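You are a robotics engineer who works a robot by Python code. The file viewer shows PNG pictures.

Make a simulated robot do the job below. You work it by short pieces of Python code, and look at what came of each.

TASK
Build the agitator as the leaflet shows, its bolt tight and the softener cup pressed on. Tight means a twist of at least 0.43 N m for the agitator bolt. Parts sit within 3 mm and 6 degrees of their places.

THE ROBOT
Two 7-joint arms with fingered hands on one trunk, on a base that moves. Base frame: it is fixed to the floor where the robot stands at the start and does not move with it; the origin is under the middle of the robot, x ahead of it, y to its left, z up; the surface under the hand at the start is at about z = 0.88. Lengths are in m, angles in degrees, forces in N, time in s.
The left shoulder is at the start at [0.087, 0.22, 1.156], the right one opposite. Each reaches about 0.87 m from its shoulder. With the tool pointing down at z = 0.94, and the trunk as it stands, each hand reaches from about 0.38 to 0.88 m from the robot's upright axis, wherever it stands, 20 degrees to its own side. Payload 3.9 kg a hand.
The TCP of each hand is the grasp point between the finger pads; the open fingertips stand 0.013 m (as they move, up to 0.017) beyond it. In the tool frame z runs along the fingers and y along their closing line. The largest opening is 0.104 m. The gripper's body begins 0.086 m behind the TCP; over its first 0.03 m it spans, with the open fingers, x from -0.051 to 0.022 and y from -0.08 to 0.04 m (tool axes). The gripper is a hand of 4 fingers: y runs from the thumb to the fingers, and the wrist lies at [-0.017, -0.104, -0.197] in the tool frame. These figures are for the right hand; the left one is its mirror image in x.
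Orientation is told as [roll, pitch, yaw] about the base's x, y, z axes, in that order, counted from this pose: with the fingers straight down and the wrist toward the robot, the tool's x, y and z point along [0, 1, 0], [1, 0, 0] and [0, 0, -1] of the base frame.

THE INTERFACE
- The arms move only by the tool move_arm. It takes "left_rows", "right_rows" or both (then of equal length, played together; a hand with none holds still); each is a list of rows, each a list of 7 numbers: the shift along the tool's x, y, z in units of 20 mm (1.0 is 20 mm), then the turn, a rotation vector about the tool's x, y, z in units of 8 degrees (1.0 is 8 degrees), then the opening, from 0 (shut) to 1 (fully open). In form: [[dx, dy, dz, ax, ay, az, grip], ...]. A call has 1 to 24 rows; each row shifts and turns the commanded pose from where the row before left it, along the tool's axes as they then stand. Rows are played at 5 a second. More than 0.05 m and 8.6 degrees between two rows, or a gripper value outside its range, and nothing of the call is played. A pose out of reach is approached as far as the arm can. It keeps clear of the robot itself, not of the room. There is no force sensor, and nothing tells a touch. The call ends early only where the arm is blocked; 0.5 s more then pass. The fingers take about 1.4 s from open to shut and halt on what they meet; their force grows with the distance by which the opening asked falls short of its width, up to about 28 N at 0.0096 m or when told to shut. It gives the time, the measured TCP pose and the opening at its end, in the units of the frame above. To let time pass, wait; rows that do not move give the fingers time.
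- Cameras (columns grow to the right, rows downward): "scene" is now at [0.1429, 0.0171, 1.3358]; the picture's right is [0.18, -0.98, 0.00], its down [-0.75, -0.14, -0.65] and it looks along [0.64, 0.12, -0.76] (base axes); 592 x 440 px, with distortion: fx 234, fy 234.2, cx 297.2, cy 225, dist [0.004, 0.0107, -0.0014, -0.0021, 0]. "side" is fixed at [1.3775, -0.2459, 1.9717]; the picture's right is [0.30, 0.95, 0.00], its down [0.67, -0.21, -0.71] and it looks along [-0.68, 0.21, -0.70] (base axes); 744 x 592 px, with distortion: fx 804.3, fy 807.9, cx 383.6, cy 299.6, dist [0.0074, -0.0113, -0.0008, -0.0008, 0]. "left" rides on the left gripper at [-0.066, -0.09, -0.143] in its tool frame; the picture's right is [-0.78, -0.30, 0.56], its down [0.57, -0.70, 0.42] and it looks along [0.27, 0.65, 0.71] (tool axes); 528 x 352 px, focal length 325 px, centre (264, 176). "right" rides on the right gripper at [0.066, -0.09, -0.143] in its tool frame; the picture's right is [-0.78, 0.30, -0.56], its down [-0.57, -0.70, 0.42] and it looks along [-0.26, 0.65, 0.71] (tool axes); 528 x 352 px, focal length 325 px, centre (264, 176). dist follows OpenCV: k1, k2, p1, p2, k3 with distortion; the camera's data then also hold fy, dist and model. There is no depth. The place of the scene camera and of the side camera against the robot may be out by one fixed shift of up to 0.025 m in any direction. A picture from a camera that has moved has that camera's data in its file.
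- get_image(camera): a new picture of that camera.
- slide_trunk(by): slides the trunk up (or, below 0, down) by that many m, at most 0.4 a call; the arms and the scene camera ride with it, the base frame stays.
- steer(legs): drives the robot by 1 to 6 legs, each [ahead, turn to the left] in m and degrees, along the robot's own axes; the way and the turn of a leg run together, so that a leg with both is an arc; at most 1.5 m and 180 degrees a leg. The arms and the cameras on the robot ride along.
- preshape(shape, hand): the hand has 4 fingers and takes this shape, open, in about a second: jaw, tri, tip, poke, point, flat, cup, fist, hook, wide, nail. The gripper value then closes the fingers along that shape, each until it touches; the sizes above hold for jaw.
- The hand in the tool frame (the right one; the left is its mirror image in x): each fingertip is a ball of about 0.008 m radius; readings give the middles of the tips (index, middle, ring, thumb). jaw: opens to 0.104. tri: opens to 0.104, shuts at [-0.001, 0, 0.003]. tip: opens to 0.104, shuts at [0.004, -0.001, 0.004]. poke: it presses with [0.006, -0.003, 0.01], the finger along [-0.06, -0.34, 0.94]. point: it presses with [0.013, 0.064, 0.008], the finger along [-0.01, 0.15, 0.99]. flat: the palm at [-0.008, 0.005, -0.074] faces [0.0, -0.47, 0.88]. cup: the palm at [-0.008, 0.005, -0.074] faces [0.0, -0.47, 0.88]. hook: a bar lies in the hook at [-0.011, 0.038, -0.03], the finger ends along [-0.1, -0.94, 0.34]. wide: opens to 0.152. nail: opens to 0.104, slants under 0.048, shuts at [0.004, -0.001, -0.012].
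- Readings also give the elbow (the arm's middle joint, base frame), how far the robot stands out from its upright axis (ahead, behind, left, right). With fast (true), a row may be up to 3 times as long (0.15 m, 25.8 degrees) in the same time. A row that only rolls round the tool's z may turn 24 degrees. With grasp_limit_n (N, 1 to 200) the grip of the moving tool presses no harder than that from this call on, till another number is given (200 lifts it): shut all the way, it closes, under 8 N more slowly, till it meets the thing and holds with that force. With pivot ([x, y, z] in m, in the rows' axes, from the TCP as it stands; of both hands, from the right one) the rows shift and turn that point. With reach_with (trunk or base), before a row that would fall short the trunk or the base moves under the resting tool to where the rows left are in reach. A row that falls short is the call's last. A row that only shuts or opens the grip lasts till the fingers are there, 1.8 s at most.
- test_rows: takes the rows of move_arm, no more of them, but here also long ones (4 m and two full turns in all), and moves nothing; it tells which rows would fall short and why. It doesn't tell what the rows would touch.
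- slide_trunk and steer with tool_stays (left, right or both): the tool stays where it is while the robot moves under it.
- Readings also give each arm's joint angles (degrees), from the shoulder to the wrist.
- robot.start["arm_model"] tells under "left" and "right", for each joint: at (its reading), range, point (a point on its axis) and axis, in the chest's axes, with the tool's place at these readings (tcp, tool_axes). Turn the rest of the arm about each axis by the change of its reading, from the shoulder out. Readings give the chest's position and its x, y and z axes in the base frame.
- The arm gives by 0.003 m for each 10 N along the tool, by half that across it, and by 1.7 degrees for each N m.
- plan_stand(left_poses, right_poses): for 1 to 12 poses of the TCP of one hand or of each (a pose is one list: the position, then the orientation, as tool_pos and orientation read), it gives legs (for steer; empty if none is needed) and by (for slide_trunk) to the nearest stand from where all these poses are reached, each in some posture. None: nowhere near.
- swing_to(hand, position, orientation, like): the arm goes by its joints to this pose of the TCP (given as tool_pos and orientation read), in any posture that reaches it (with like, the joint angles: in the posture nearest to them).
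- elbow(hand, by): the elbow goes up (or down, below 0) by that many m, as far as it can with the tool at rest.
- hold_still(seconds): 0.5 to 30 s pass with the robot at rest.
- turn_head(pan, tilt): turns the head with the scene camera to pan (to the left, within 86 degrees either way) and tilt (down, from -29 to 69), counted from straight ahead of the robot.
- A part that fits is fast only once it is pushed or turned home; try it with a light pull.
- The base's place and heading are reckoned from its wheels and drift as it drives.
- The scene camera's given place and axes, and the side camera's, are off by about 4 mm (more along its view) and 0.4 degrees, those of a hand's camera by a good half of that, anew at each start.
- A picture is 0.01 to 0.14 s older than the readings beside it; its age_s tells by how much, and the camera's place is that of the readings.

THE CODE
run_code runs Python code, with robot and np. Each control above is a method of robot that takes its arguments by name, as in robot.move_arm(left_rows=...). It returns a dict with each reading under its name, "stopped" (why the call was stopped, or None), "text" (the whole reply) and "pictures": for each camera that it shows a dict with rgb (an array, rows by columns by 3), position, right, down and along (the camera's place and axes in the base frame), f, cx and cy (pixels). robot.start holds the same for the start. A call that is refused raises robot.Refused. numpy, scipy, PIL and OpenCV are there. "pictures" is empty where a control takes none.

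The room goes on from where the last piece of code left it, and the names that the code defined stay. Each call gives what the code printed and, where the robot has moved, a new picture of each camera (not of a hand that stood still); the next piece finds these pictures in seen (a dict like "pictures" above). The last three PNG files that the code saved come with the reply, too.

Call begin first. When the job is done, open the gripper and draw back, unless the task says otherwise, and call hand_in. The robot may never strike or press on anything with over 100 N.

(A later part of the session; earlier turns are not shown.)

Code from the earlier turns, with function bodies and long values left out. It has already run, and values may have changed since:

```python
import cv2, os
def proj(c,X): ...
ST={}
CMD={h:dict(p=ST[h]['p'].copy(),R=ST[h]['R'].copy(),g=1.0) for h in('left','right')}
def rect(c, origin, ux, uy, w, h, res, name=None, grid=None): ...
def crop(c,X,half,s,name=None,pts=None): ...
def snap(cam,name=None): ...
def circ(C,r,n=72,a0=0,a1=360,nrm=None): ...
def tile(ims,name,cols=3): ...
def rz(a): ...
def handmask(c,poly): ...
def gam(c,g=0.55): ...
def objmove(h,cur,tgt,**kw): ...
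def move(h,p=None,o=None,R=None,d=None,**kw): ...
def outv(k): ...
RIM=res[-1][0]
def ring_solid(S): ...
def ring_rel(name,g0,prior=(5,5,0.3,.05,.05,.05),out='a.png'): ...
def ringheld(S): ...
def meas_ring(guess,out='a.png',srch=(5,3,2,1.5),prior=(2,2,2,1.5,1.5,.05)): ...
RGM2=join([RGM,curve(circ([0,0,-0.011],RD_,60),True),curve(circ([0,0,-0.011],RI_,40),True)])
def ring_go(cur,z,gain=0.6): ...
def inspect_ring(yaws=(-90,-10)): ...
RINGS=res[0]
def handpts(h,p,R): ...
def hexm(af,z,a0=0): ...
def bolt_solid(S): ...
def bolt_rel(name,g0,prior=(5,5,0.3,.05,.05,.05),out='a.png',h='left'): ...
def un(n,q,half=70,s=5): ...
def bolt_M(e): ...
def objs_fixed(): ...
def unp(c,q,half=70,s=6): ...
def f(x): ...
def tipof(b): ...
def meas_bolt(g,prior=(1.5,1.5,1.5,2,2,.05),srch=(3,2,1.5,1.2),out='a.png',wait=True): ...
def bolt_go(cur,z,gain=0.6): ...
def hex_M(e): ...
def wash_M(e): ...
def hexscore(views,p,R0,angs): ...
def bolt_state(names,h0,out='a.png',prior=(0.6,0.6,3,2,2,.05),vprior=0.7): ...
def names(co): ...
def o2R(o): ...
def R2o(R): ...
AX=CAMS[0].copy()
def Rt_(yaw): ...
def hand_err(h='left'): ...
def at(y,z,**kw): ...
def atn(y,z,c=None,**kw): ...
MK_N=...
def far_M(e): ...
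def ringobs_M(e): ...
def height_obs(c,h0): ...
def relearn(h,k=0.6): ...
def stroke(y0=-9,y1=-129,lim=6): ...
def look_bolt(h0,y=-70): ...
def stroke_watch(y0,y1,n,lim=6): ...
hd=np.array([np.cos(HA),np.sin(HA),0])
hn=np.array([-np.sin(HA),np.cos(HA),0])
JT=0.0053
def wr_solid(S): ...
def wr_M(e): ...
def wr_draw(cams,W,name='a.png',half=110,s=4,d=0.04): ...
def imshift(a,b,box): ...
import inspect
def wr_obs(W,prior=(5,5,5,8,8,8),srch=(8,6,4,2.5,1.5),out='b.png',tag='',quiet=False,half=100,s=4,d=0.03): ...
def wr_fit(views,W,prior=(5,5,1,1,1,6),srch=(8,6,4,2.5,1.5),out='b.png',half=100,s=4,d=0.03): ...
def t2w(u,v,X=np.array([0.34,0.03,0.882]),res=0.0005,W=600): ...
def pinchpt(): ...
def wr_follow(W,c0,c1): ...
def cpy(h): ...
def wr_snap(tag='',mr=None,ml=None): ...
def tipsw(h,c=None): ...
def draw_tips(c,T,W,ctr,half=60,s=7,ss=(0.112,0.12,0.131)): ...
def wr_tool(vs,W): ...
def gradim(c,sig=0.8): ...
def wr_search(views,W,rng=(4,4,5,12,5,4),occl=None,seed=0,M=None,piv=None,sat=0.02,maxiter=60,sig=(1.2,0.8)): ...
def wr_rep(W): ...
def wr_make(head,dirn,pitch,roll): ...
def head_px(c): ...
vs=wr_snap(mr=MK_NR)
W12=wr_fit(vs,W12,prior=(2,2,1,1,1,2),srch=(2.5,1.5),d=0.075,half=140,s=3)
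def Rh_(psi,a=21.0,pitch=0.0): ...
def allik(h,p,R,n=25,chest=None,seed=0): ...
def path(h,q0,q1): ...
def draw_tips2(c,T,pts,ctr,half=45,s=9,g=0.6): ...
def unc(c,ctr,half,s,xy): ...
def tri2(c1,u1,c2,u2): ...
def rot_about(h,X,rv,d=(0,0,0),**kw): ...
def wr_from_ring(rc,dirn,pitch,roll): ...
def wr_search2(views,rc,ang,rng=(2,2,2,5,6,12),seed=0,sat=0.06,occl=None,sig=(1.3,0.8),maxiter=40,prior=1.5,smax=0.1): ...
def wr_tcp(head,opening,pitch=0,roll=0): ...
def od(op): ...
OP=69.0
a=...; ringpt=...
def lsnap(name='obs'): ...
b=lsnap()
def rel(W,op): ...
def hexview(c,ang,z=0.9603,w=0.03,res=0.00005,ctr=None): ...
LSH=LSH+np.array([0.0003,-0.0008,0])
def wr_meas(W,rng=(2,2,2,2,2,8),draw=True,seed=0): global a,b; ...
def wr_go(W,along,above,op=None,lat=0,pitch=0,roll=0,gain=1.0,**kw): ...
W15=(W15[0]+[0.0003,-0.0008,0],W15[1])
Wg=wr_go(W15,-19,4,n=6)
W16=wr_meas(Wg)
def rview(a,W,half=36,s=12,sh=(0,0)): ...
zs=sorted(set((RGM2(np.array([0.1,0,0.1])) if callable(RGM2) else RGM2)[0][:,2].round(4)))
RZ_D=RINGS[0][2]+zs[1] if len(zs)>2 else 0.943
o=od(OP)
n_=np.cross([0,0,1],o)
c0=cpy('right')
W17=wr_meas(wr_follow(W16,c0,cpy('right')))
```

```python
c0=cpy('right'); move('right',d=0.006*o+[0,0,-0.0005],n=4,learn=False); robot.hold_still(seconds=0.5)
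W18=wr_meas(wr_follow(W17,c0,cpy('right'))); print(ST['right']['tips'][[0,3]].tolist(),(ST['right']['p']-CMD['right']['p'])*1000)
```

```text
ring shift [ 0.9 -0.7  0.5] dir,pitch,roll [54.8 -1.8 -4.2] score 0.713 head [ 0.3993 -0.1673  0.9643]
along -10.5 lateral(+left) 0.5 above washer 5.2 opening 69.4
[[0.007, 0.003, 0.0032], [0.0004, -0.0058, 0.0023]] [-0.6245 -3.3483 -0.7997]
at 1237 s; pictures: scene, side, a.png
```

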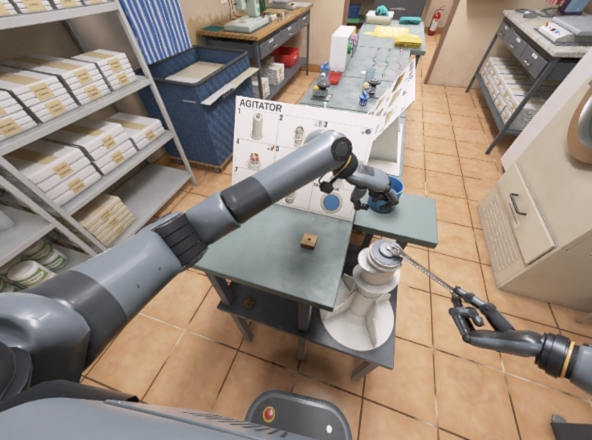

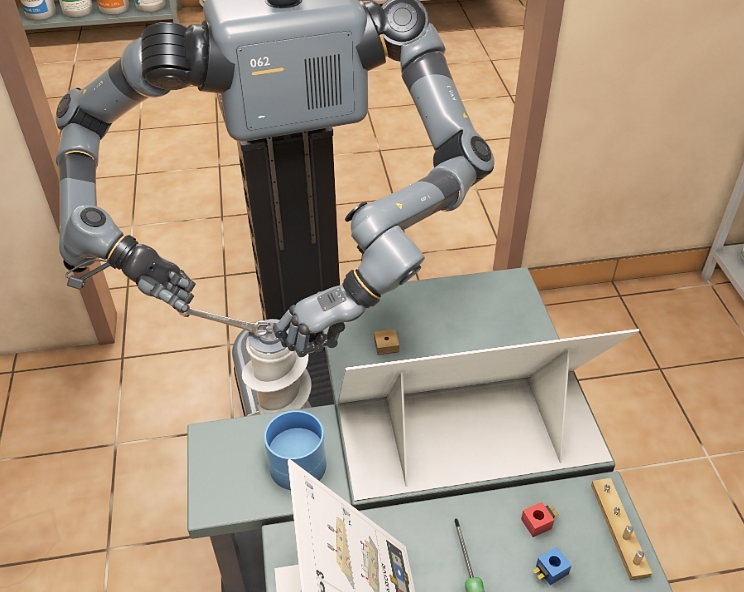

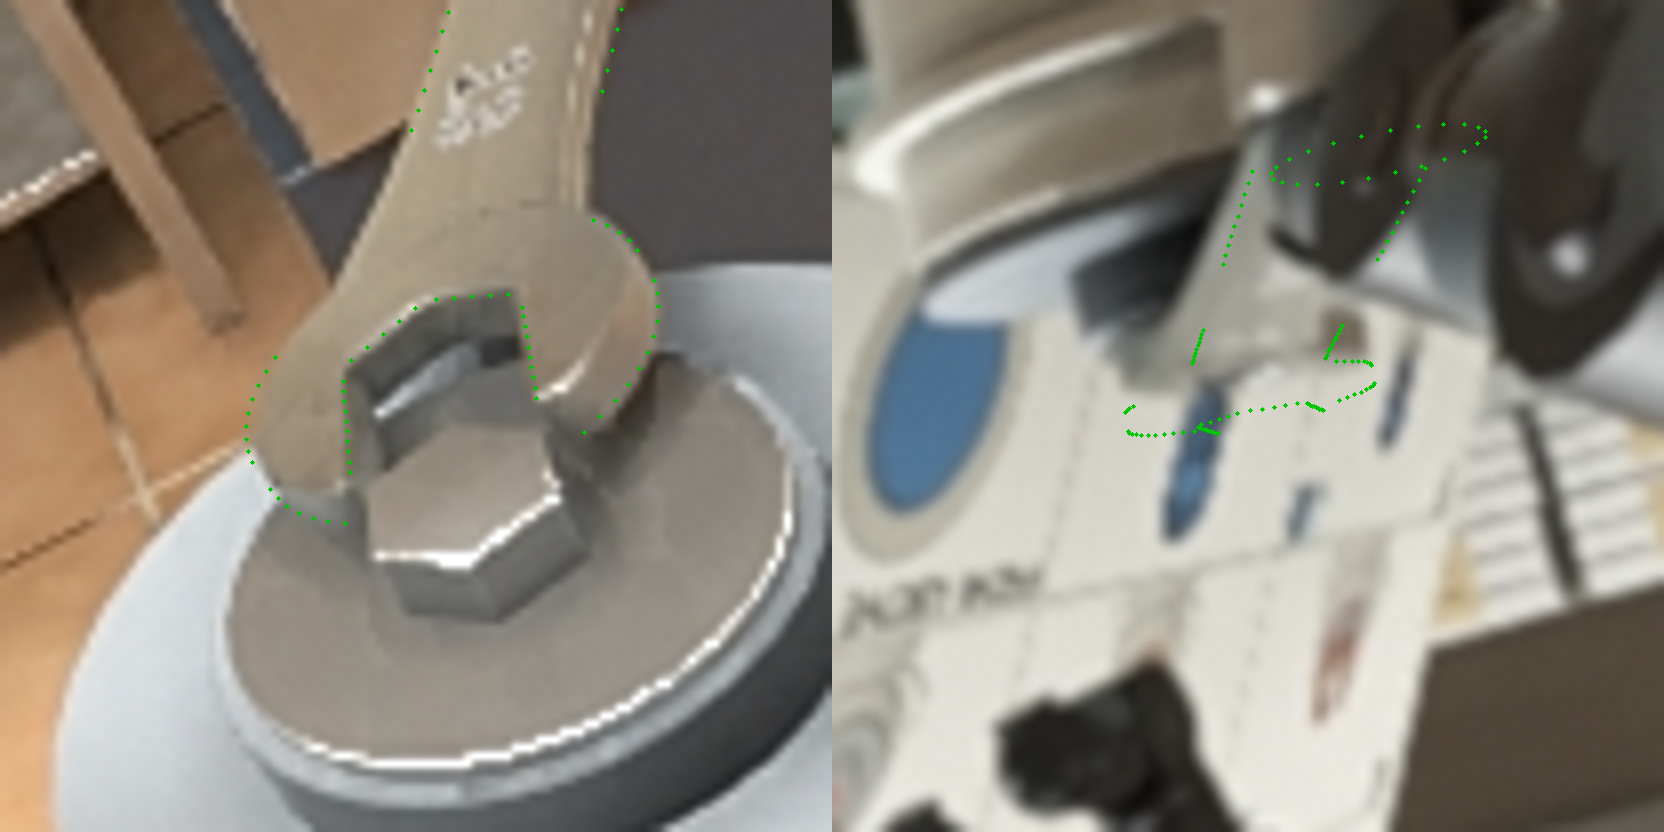

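```python
move('right',d=-0.0065*o,n=2,learn=False); move('right',d=0.0009*n_,n=1,learn=False); robot.hold_still(seconds=0.5)
W19=wr_meas(W17,draw=False); print(ST['right']['tips'][[0,3]].tolist(),(ST['right']['p']-CMD['right']['p'])*1000)
def jawview(c,z=0.9598,w=0.05,res=0.00006,op=None,W=None):
    op=OP if op is None else op
    cs=dict(c); cs['rgb']=np.clip((c['rgb'].astype(np.float32)-60)*1.6,0,255).astype(np.uint8)
    X=np.array([AX[0],AX[1],z])-0.006*od(op); ex=np.cross([0,0,1],od(op)); im=rect(cs,X,ex,od(op),w,w,res).copy();H=im.shape[0]
    for l in (-0.0065,0.0065):
        for t in np.arange(-0.024,0.024,0.002): cv2.circle(im,(int(round(H/2+l/res)),int(round(H/2+t/res))),1,(255,0,0),-1)
    return im
tile([jawview(b),crop(gam(b,0.9),np.array([AX[0],AX[1],0.96])-0.006*o,38,11)[:833,:833]],'a.png')
```

```text
ring shift [ 0.3  0.2 -0.1] dir,pitch,roll [53.8 -0.7 -3.5] score 0.714 head [ 0.3976 -0.1735  0.9608]
along -16.9 lateral(+left) -0.2 above washer 1.7 opening 68.5
[[0.0073, 0.0036, 0.0043], [0.0004, -0.0058, 0.0023]] [ 1.4452  1.1975 -1.7997]
at 1239 s; pictures: scene, side, a.png
```

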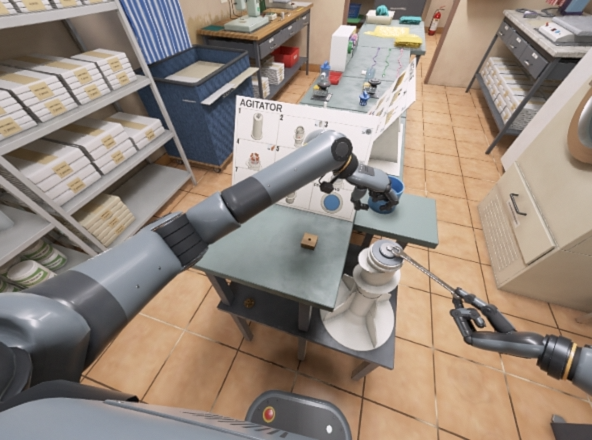

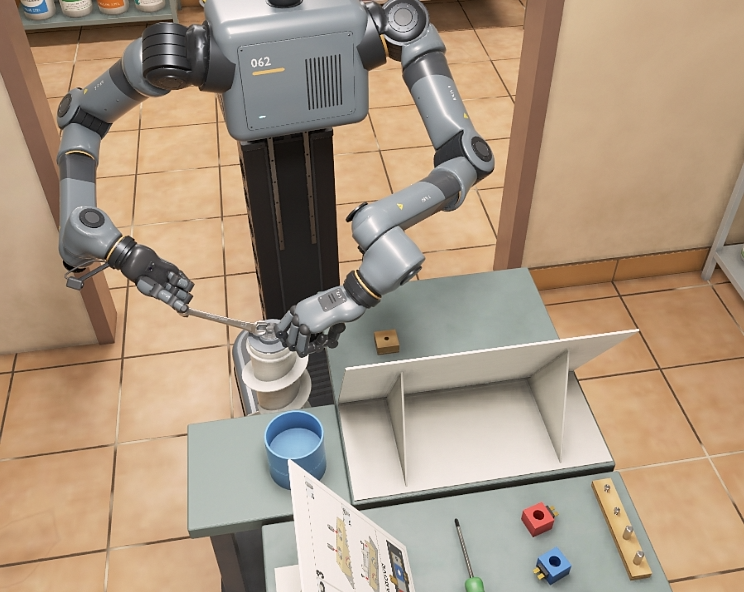

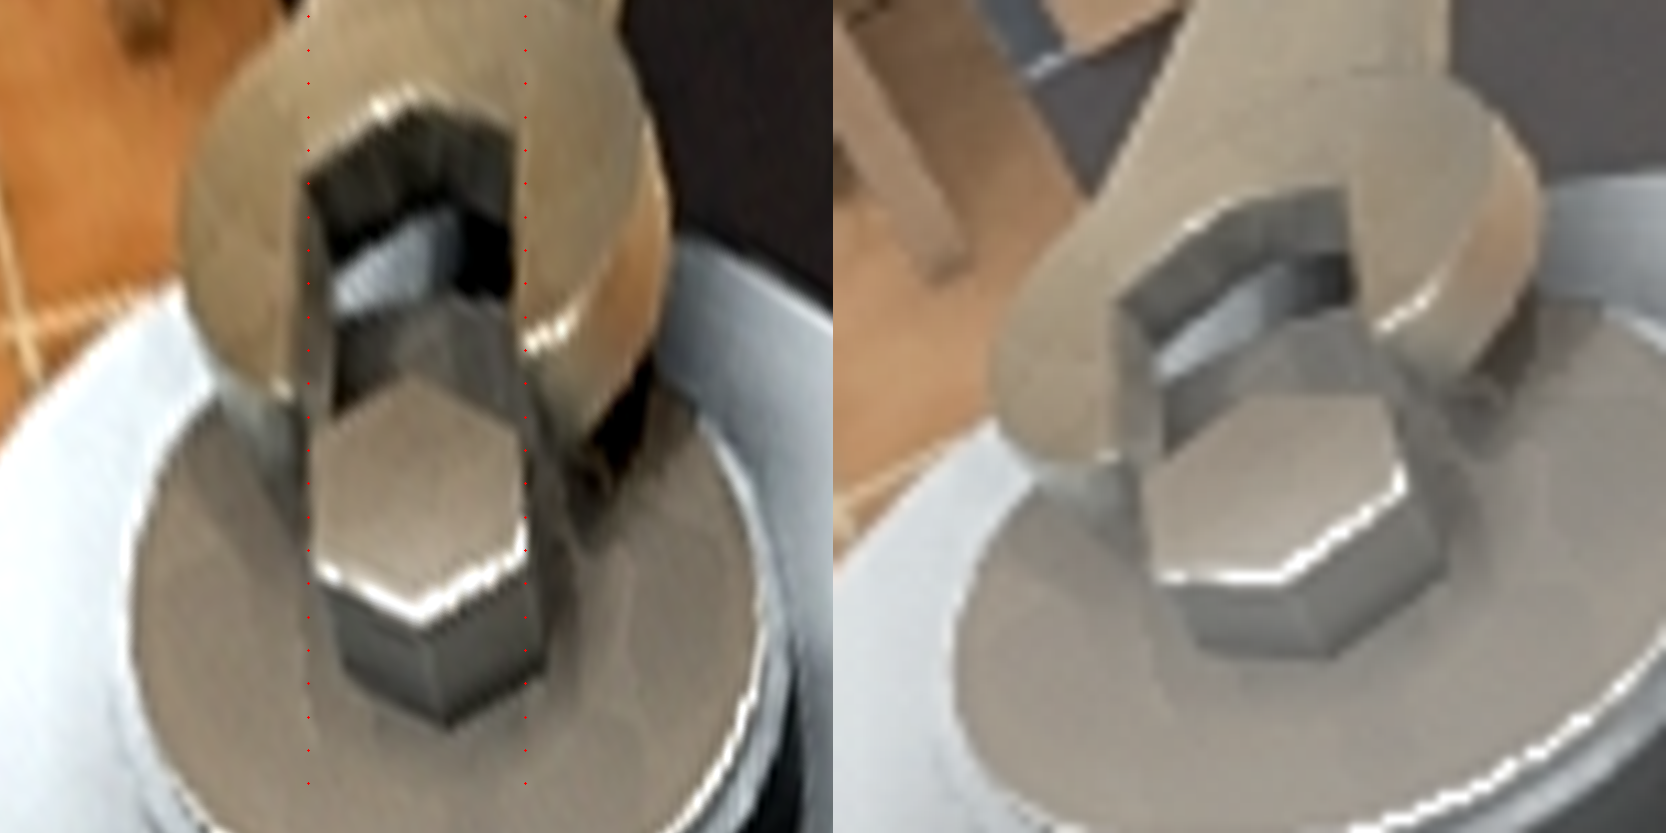

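```python
OP=71.0; o=od(OP);n_=np.cross([0,0,1],o)
Xt=np.array([AX[0],AX[1],0.957])-0.005*o; c0=cpy('right')
rot_about('right',Xt,np.array([0,0,2.5])+od(OP-14.7)*(-2.0),d=0.0009*n_,n=4); robot.hold_still(seconds=0.5)
W20=wr_meas(wr_follow(W19,c0,cpy('right')),draw=False); print((ST['right']['p']-CMD['right']['p'])*1000)
tile([jawview(b),rview(a,W20)[:833,:833]],'a.png')
```

```text
ring shift [0.5 0.  0.1] dir,pitch,roll [56.9 -0.9  0.2] score 0.691 head [ 0.396  -0.1726  0.9613]
along -16.6 lateral(+left) 2.3 above washer 2.2 opening 71.6
[ 0.4025  0.0685 -0.8665]
at 1241 s; pictures: scene, right, side, a.png
```

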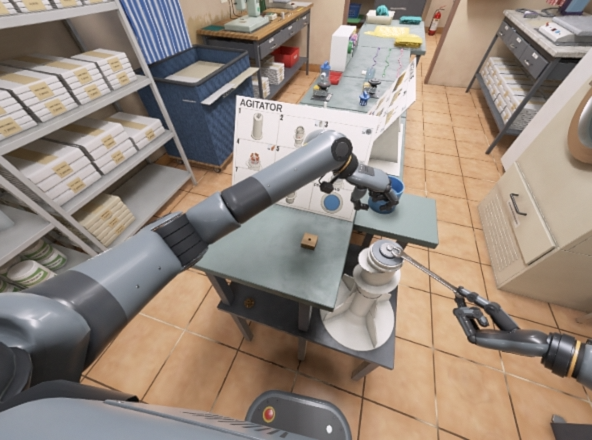

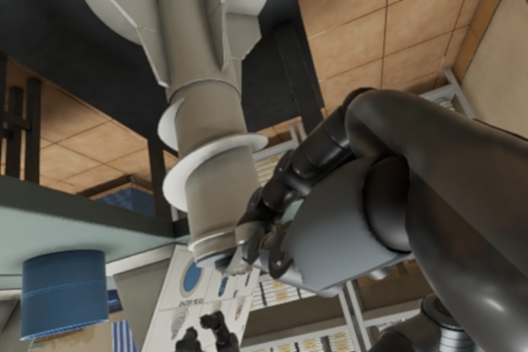

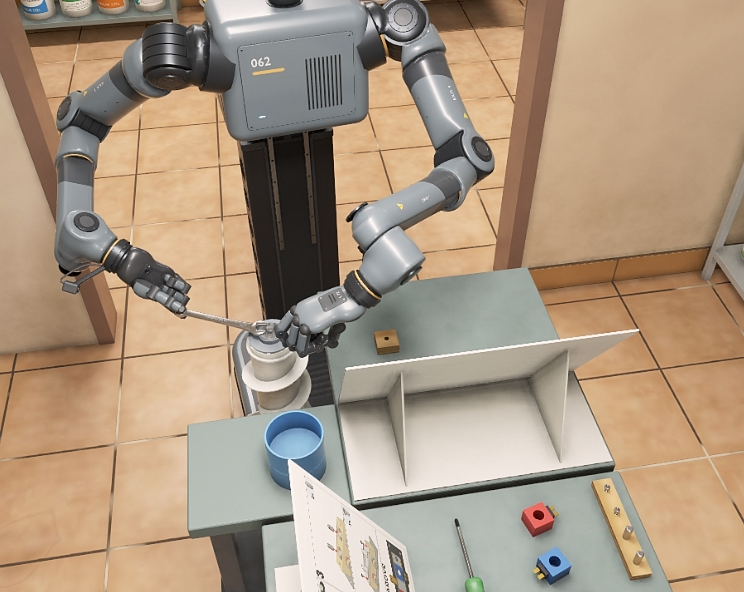

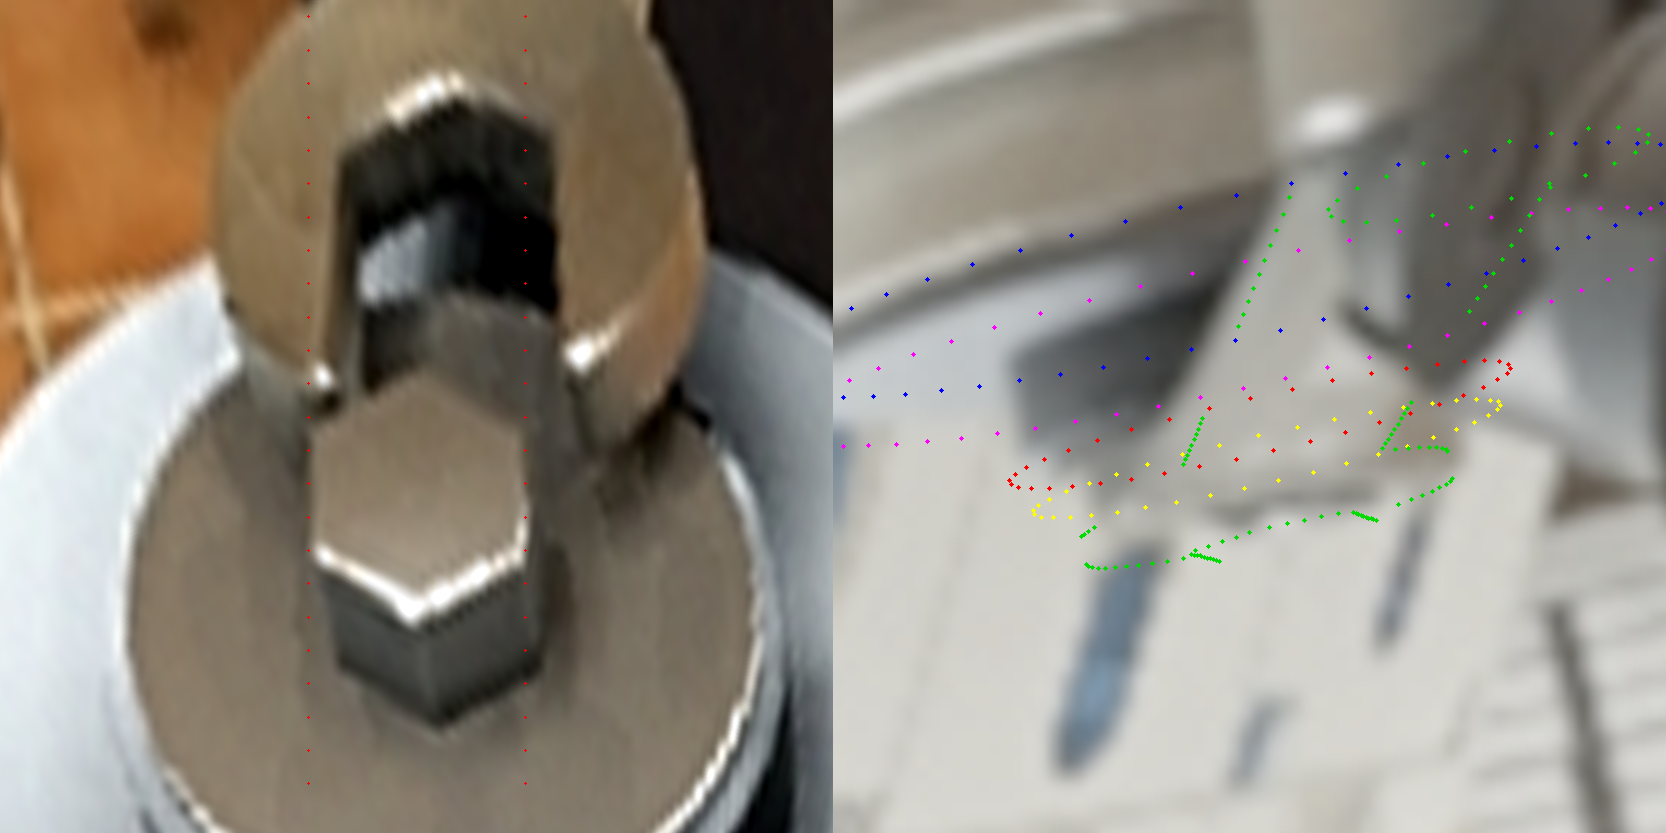

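```python
c0=cpy('right'); move('right',d=-0.0017*n_+[0,0,-0.0008]+0.0005*o,n=3,learn=False); robot.hold_still(seconds=0.5)
W21=wr_meas(wr_follow(W20,c0,cpy('right')),draw=False); print((ST['right']['p']-CMD['right']['p'])*1000)
tile([jawview(b),rview(a,W21)[:833,:833]],'a.png')
```

```text
ring shift [0.4 0.4 0.2] dir,pitch,roll [57.3 -1.3 -0.4] score 0.737 head [ 0.3967 -0.1718  0.9617]
along -15.6 lateral(+left) 1.8 above washer 2.6 opening 72.0
[ 0.2323  1.1492 -0.7665]
at 1242 s; pictures: scene, side, a.png
```

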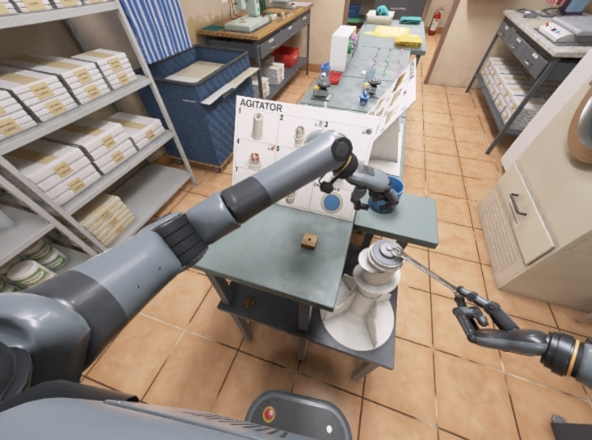

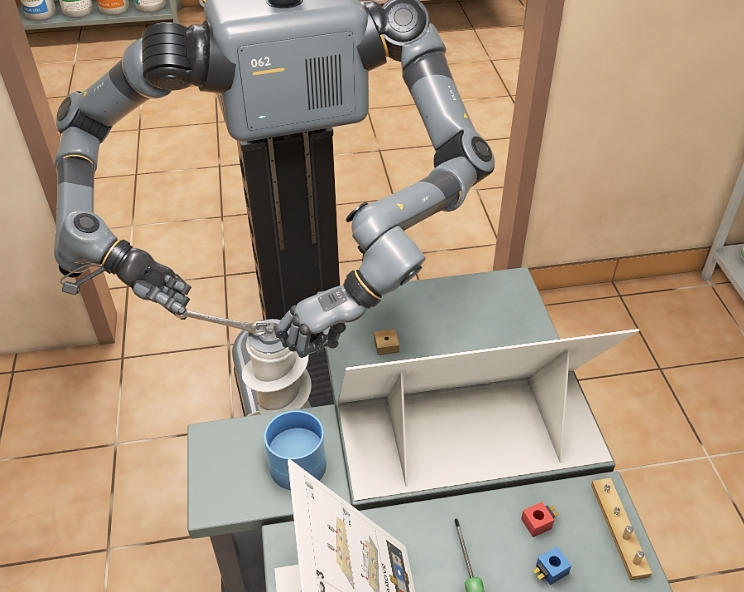

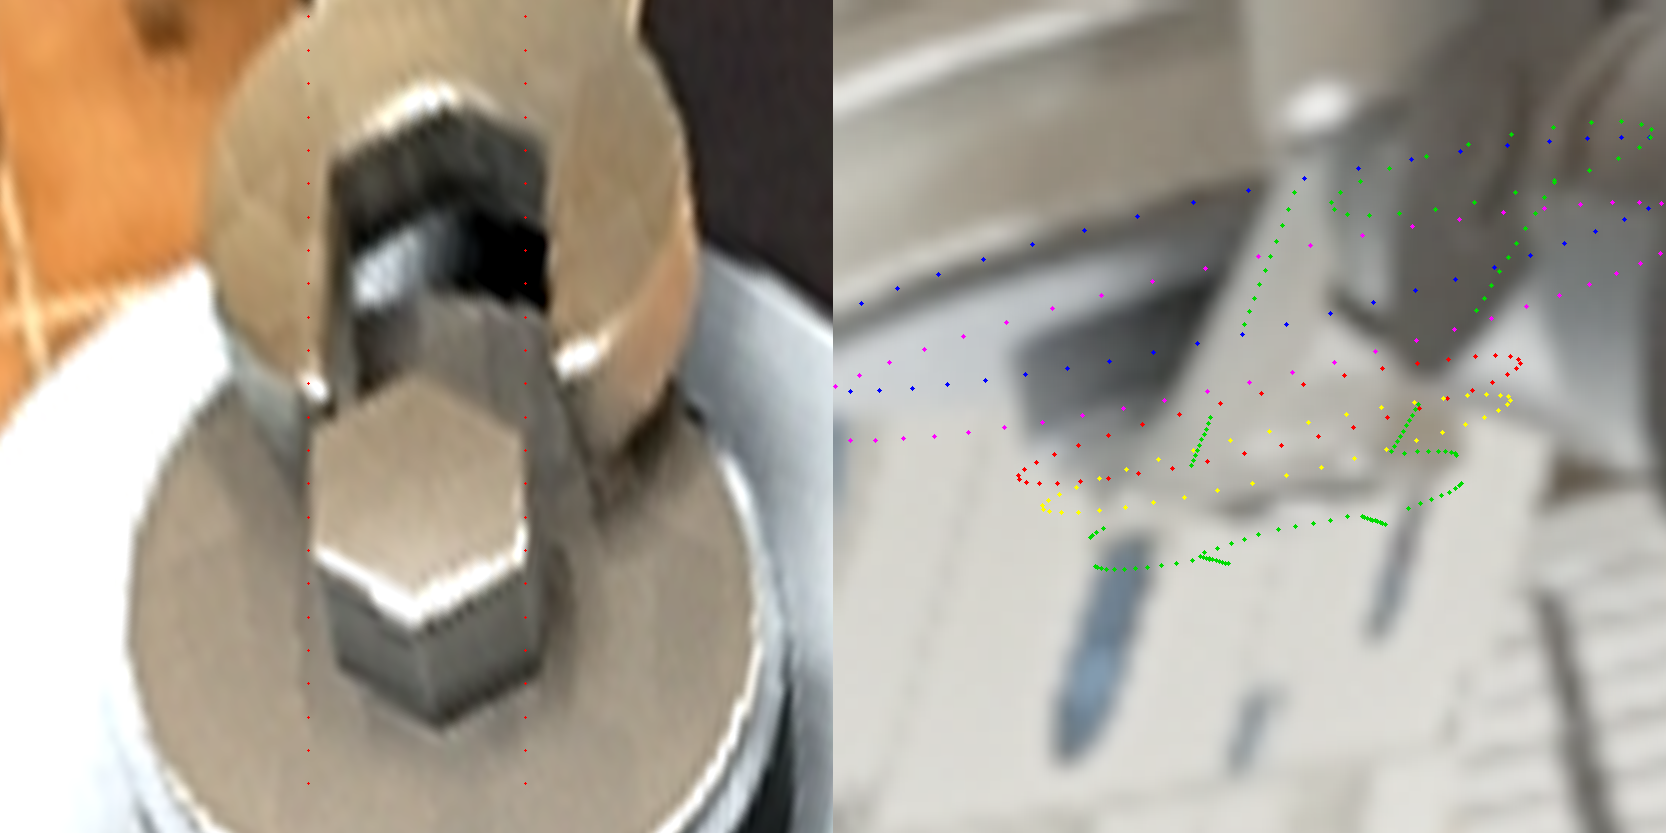

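```python
c0=cpy('right'); move('right',d=-0.0013*n_+[0,0,0.0005]+0.002*o,n=4,learn=False); robot.hold_still(seconds=0.5)
b=lsnap(); a=snap('right','own'); print((ST['right']['p']-CMD['right']['p'])*1000)
tile([jawview(b),rview(a,W21)[:833,:833]],'a.png')
```

```text
[-0.548   0.0814 -1.4665]
at 1244 s; pictures: scene, side, a.png
```

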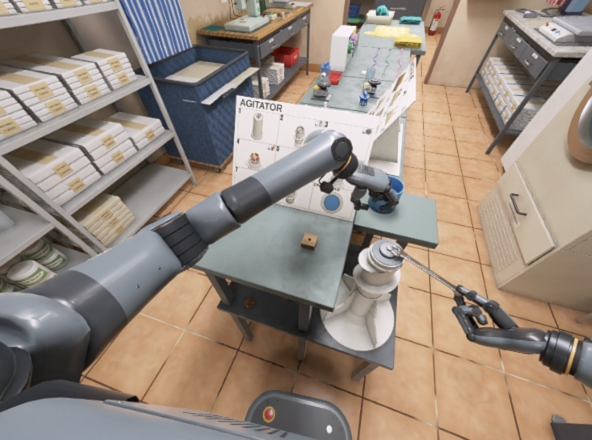

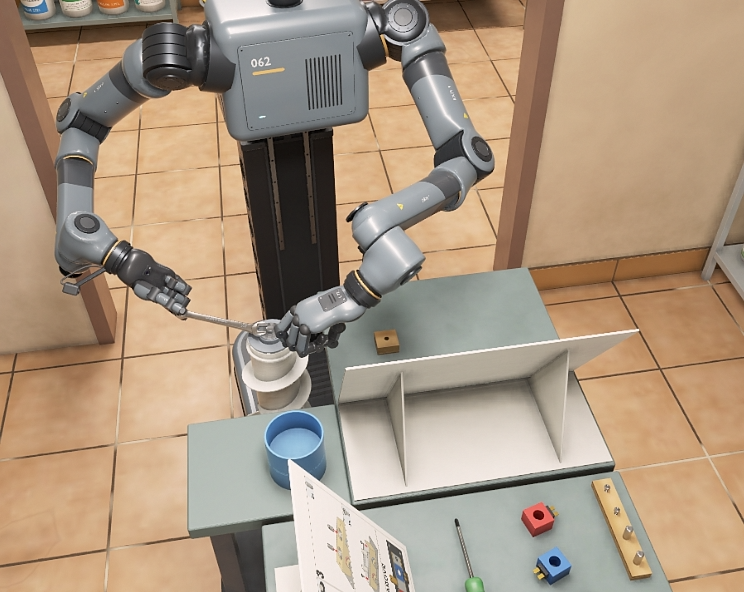

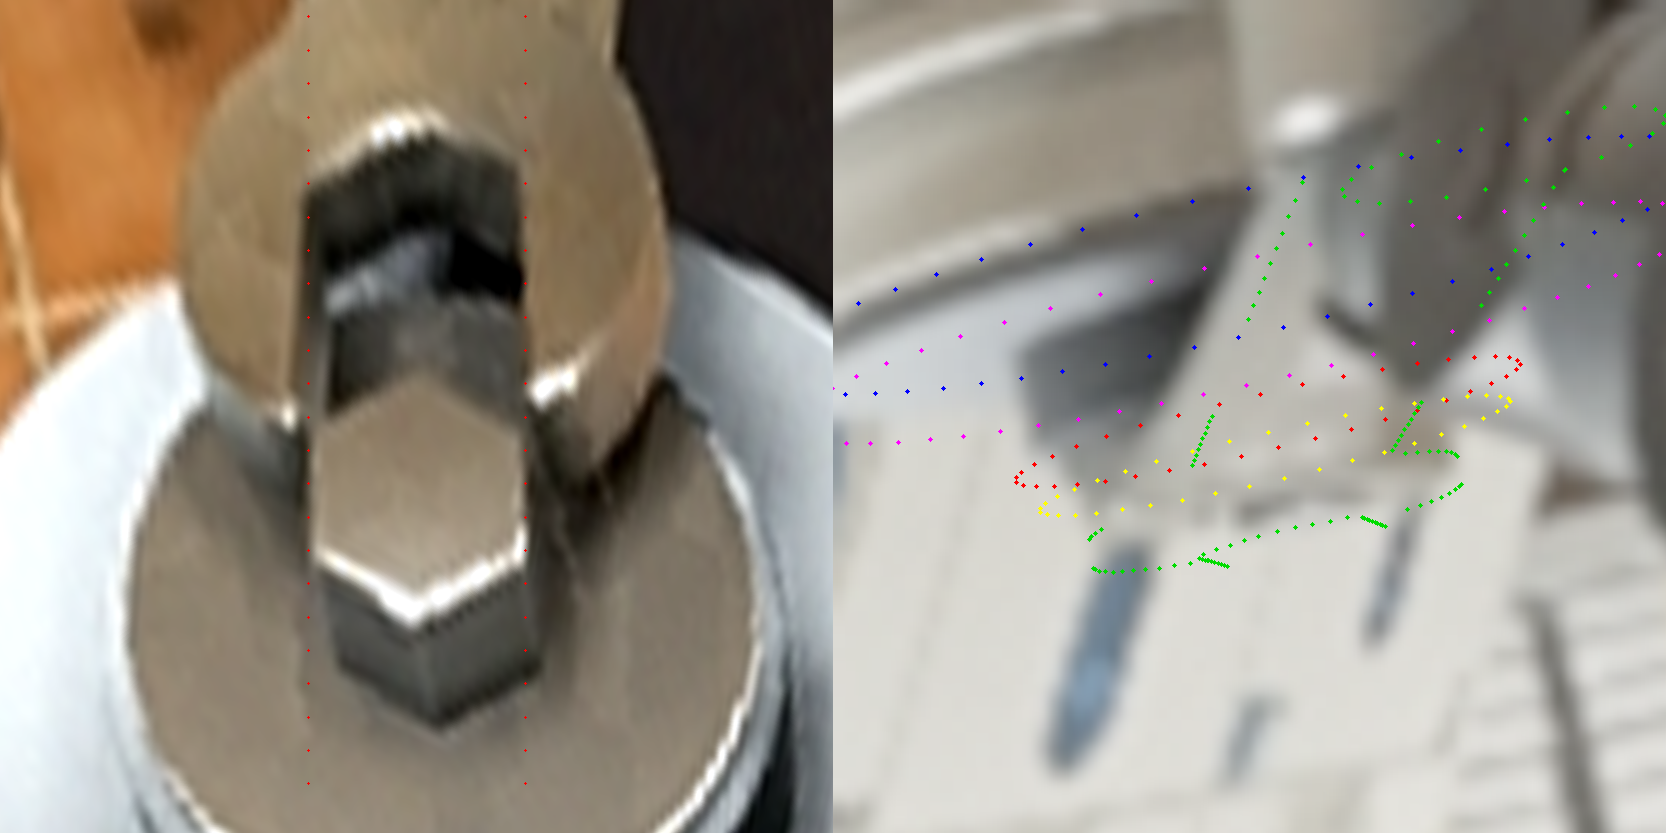

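```python
c0=cpy('right'); move('right',d=0.0006*n_+0.003*o,n=4,learn=False); robot.hold_still(seconds=0.5)
b=lsnap(); a=snap('right','own'); print((ST['right']['p']-CMD['right']['p'])*1000)
tile([jawview(b),rview(a,W21)[:833,:833]],'a.png')
```

```text
[ 0.2426 -3.0505 -0.0665]
at 1245 s; pictures: scene, side, a.png
```

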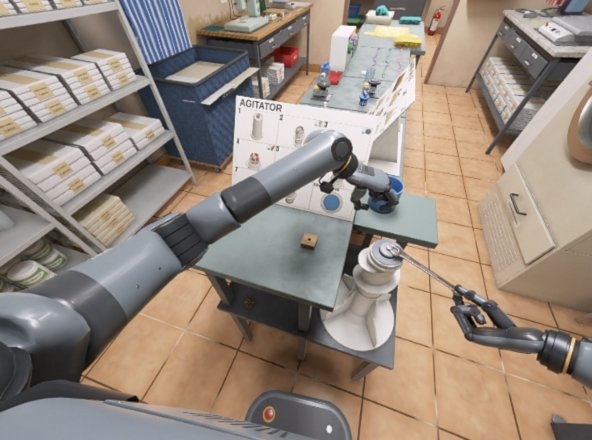

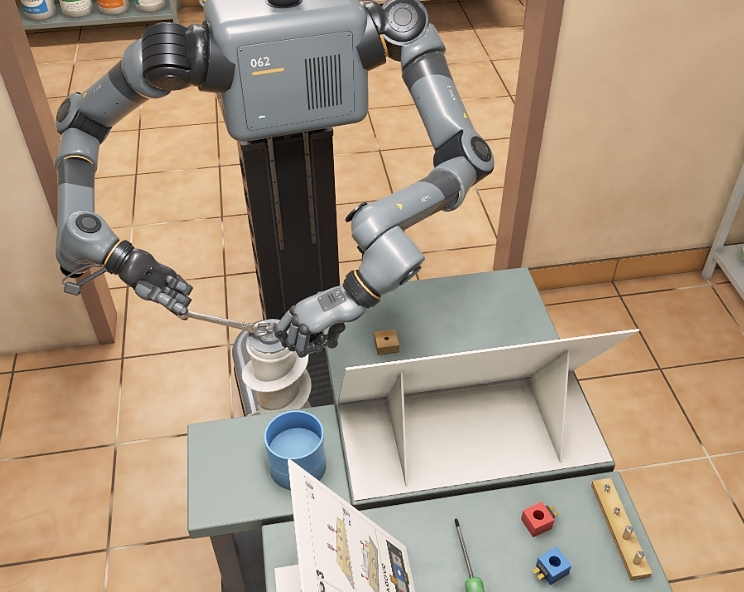

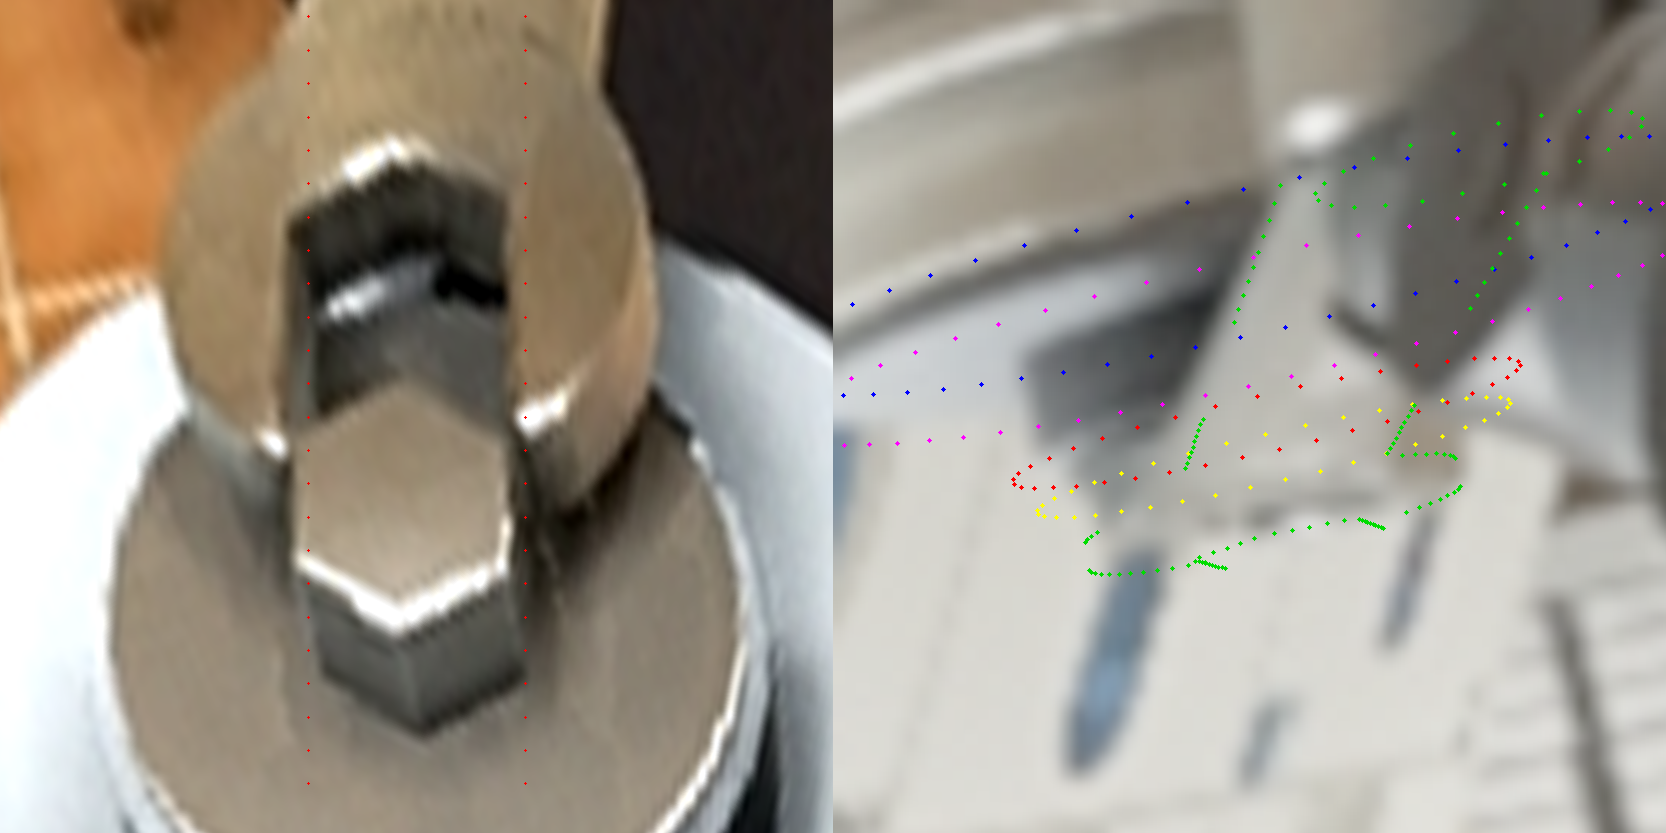

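```python
LREF=dict(b); LREF['position']=np.array(b['position'])+n_*0.00098-o*0.0006
def lsnap(name='obs'):
    c=handmask(snap('left',name),MK_N)
    sh=imshift(LREF,c,(385,195,520,300))
    for k in('position','right','down','along'): c[k]=LREF[k]
    c['cx']=LREF['cx']+sh[0]; c['cy']=LREF['cy']+sh[1]; c['sh']=sh; return c
c0=cpy('right'); move('right',d=0.0009*n_,n=3,learn=False); robot.hold_still(seconds=0.5)
b=lsnap(); a=snap('right','own'); print((ST['right']['p']-CMD['right']['p'])*1000,b['sh'],ST['right']['tips'][[0,3]].tolist())
tile([jawview(LREF),jawview(b)],'a.png')
```

```text
[-0.2065 -1.7435 -0.3665] [-0.2139 -0.492 ] [[0.0063, 0.0027, 0.003], [-0.0016, -0.0049, 0.0021]]
at 1247 s; pictures: scene, side, a.png
```

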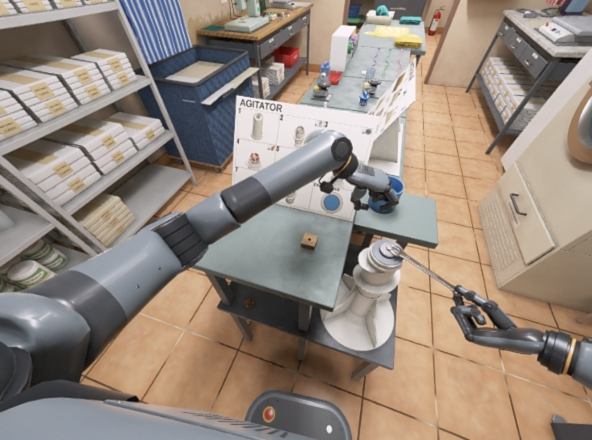

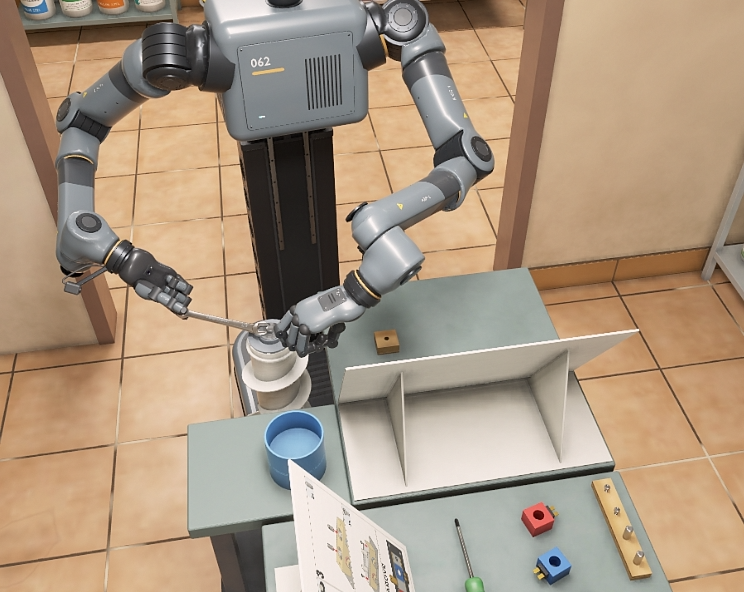

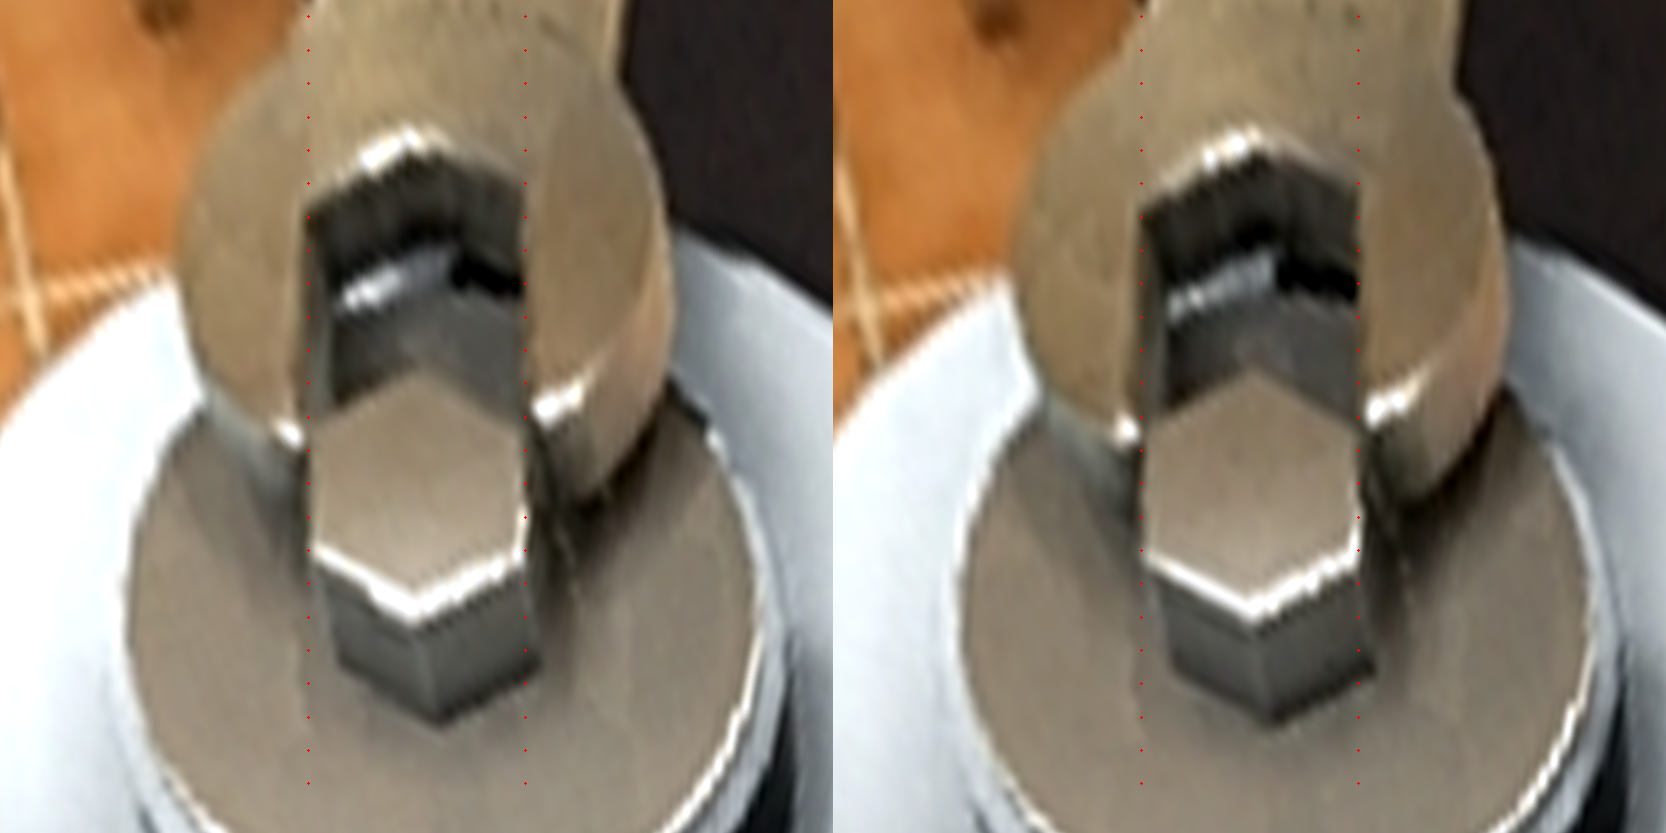

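```python
move('right',d=-0.003*o,n=2,learn=False); robot.hold_still(seconds=0.5)
b=lsnap(); a=snap('right','own')
def flatview(c,W,w=0.05,res=0.00006):
    cs=dict(c); cs['rgb']=np.clip((c['rgb'].astype(np.float32)-40)*1.4,0,255).astype(np.uint8)
    im=rect(cs,W[0],W[1][:,1],W[1][:,0],w,w,res).copy();H=im.shape[0]
    for l in (-0.00665,0.00665):
        for t in np.arange(-0.024,0.024,0.002): cv2.circle(im,(int(round(H/2+l/res)),int(round(H/2+t/res))),1,(255,0,0),-1)
    for t in (-0.0038,0.0105):
        for l in np.arange(-0.014,0.014,0.002): cv2.circle(im,(int(round(H/2+l/res)),int(round(H/2+t/res))),1,(0,255,0),-1)
    return im
tile([flatview(vs[1],(W12[0],rz(84.9))),jawview(b)],'a.png')
```

```text
at 1248 s; pictures: scene, side, a.png
```

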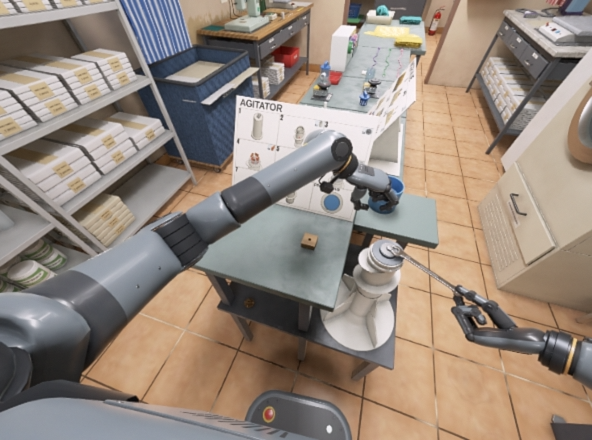

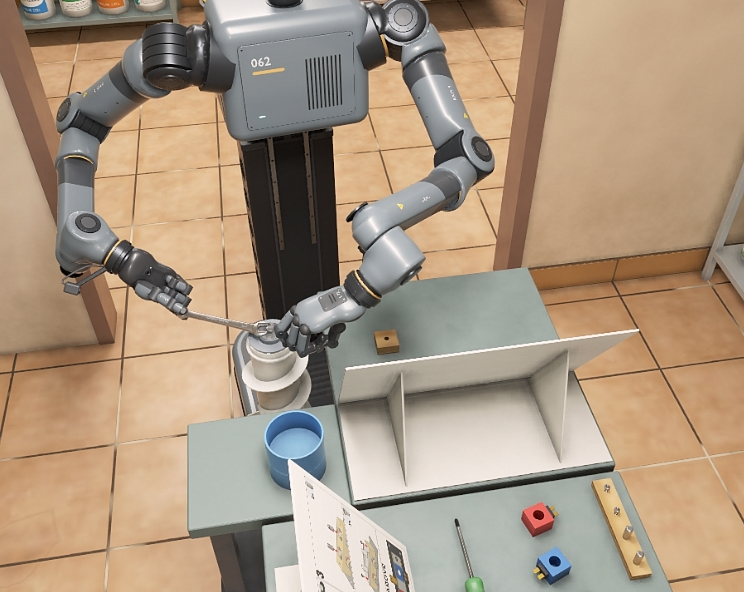

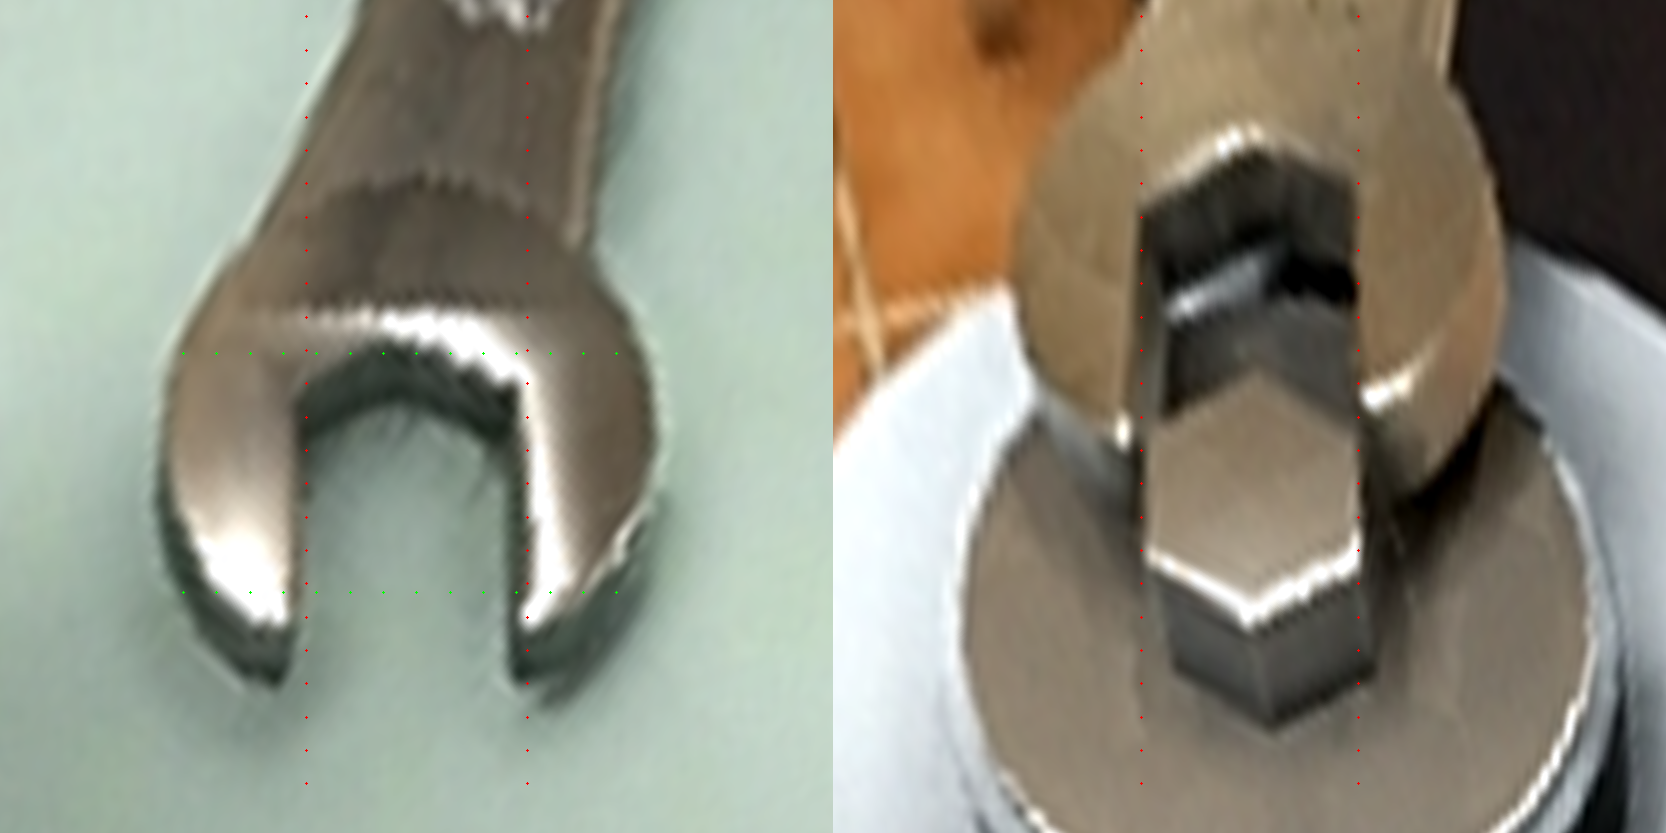

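```python
move('right',d=-0.0015*o,n=2,learn=False)
Xt=np.array([AX[0],AX[1],0.957])-0.010*o
rot_about('right',Xt,o*(-6.0),n=5); robot.hold_still(seconds=0.5)
b=lsnap(); a=snap('right','own'); print((ST['right']['p']-CMD['right']['p'])*1000,b['sh'],ST['right']['tips'][[0,3]].tolist())
tile([jawview(b),rview(a,W21)[:833,:833]],'a.png')
```

```text
[ 1.6337 -0.4112 -2.0949] [-0.3432 -1.1522] [[0.0063, 0.0027, 0.003], [0.0006, -0.0052, 0.0015]]
at 1251 s; pictures: scene, right, side, a.png
```

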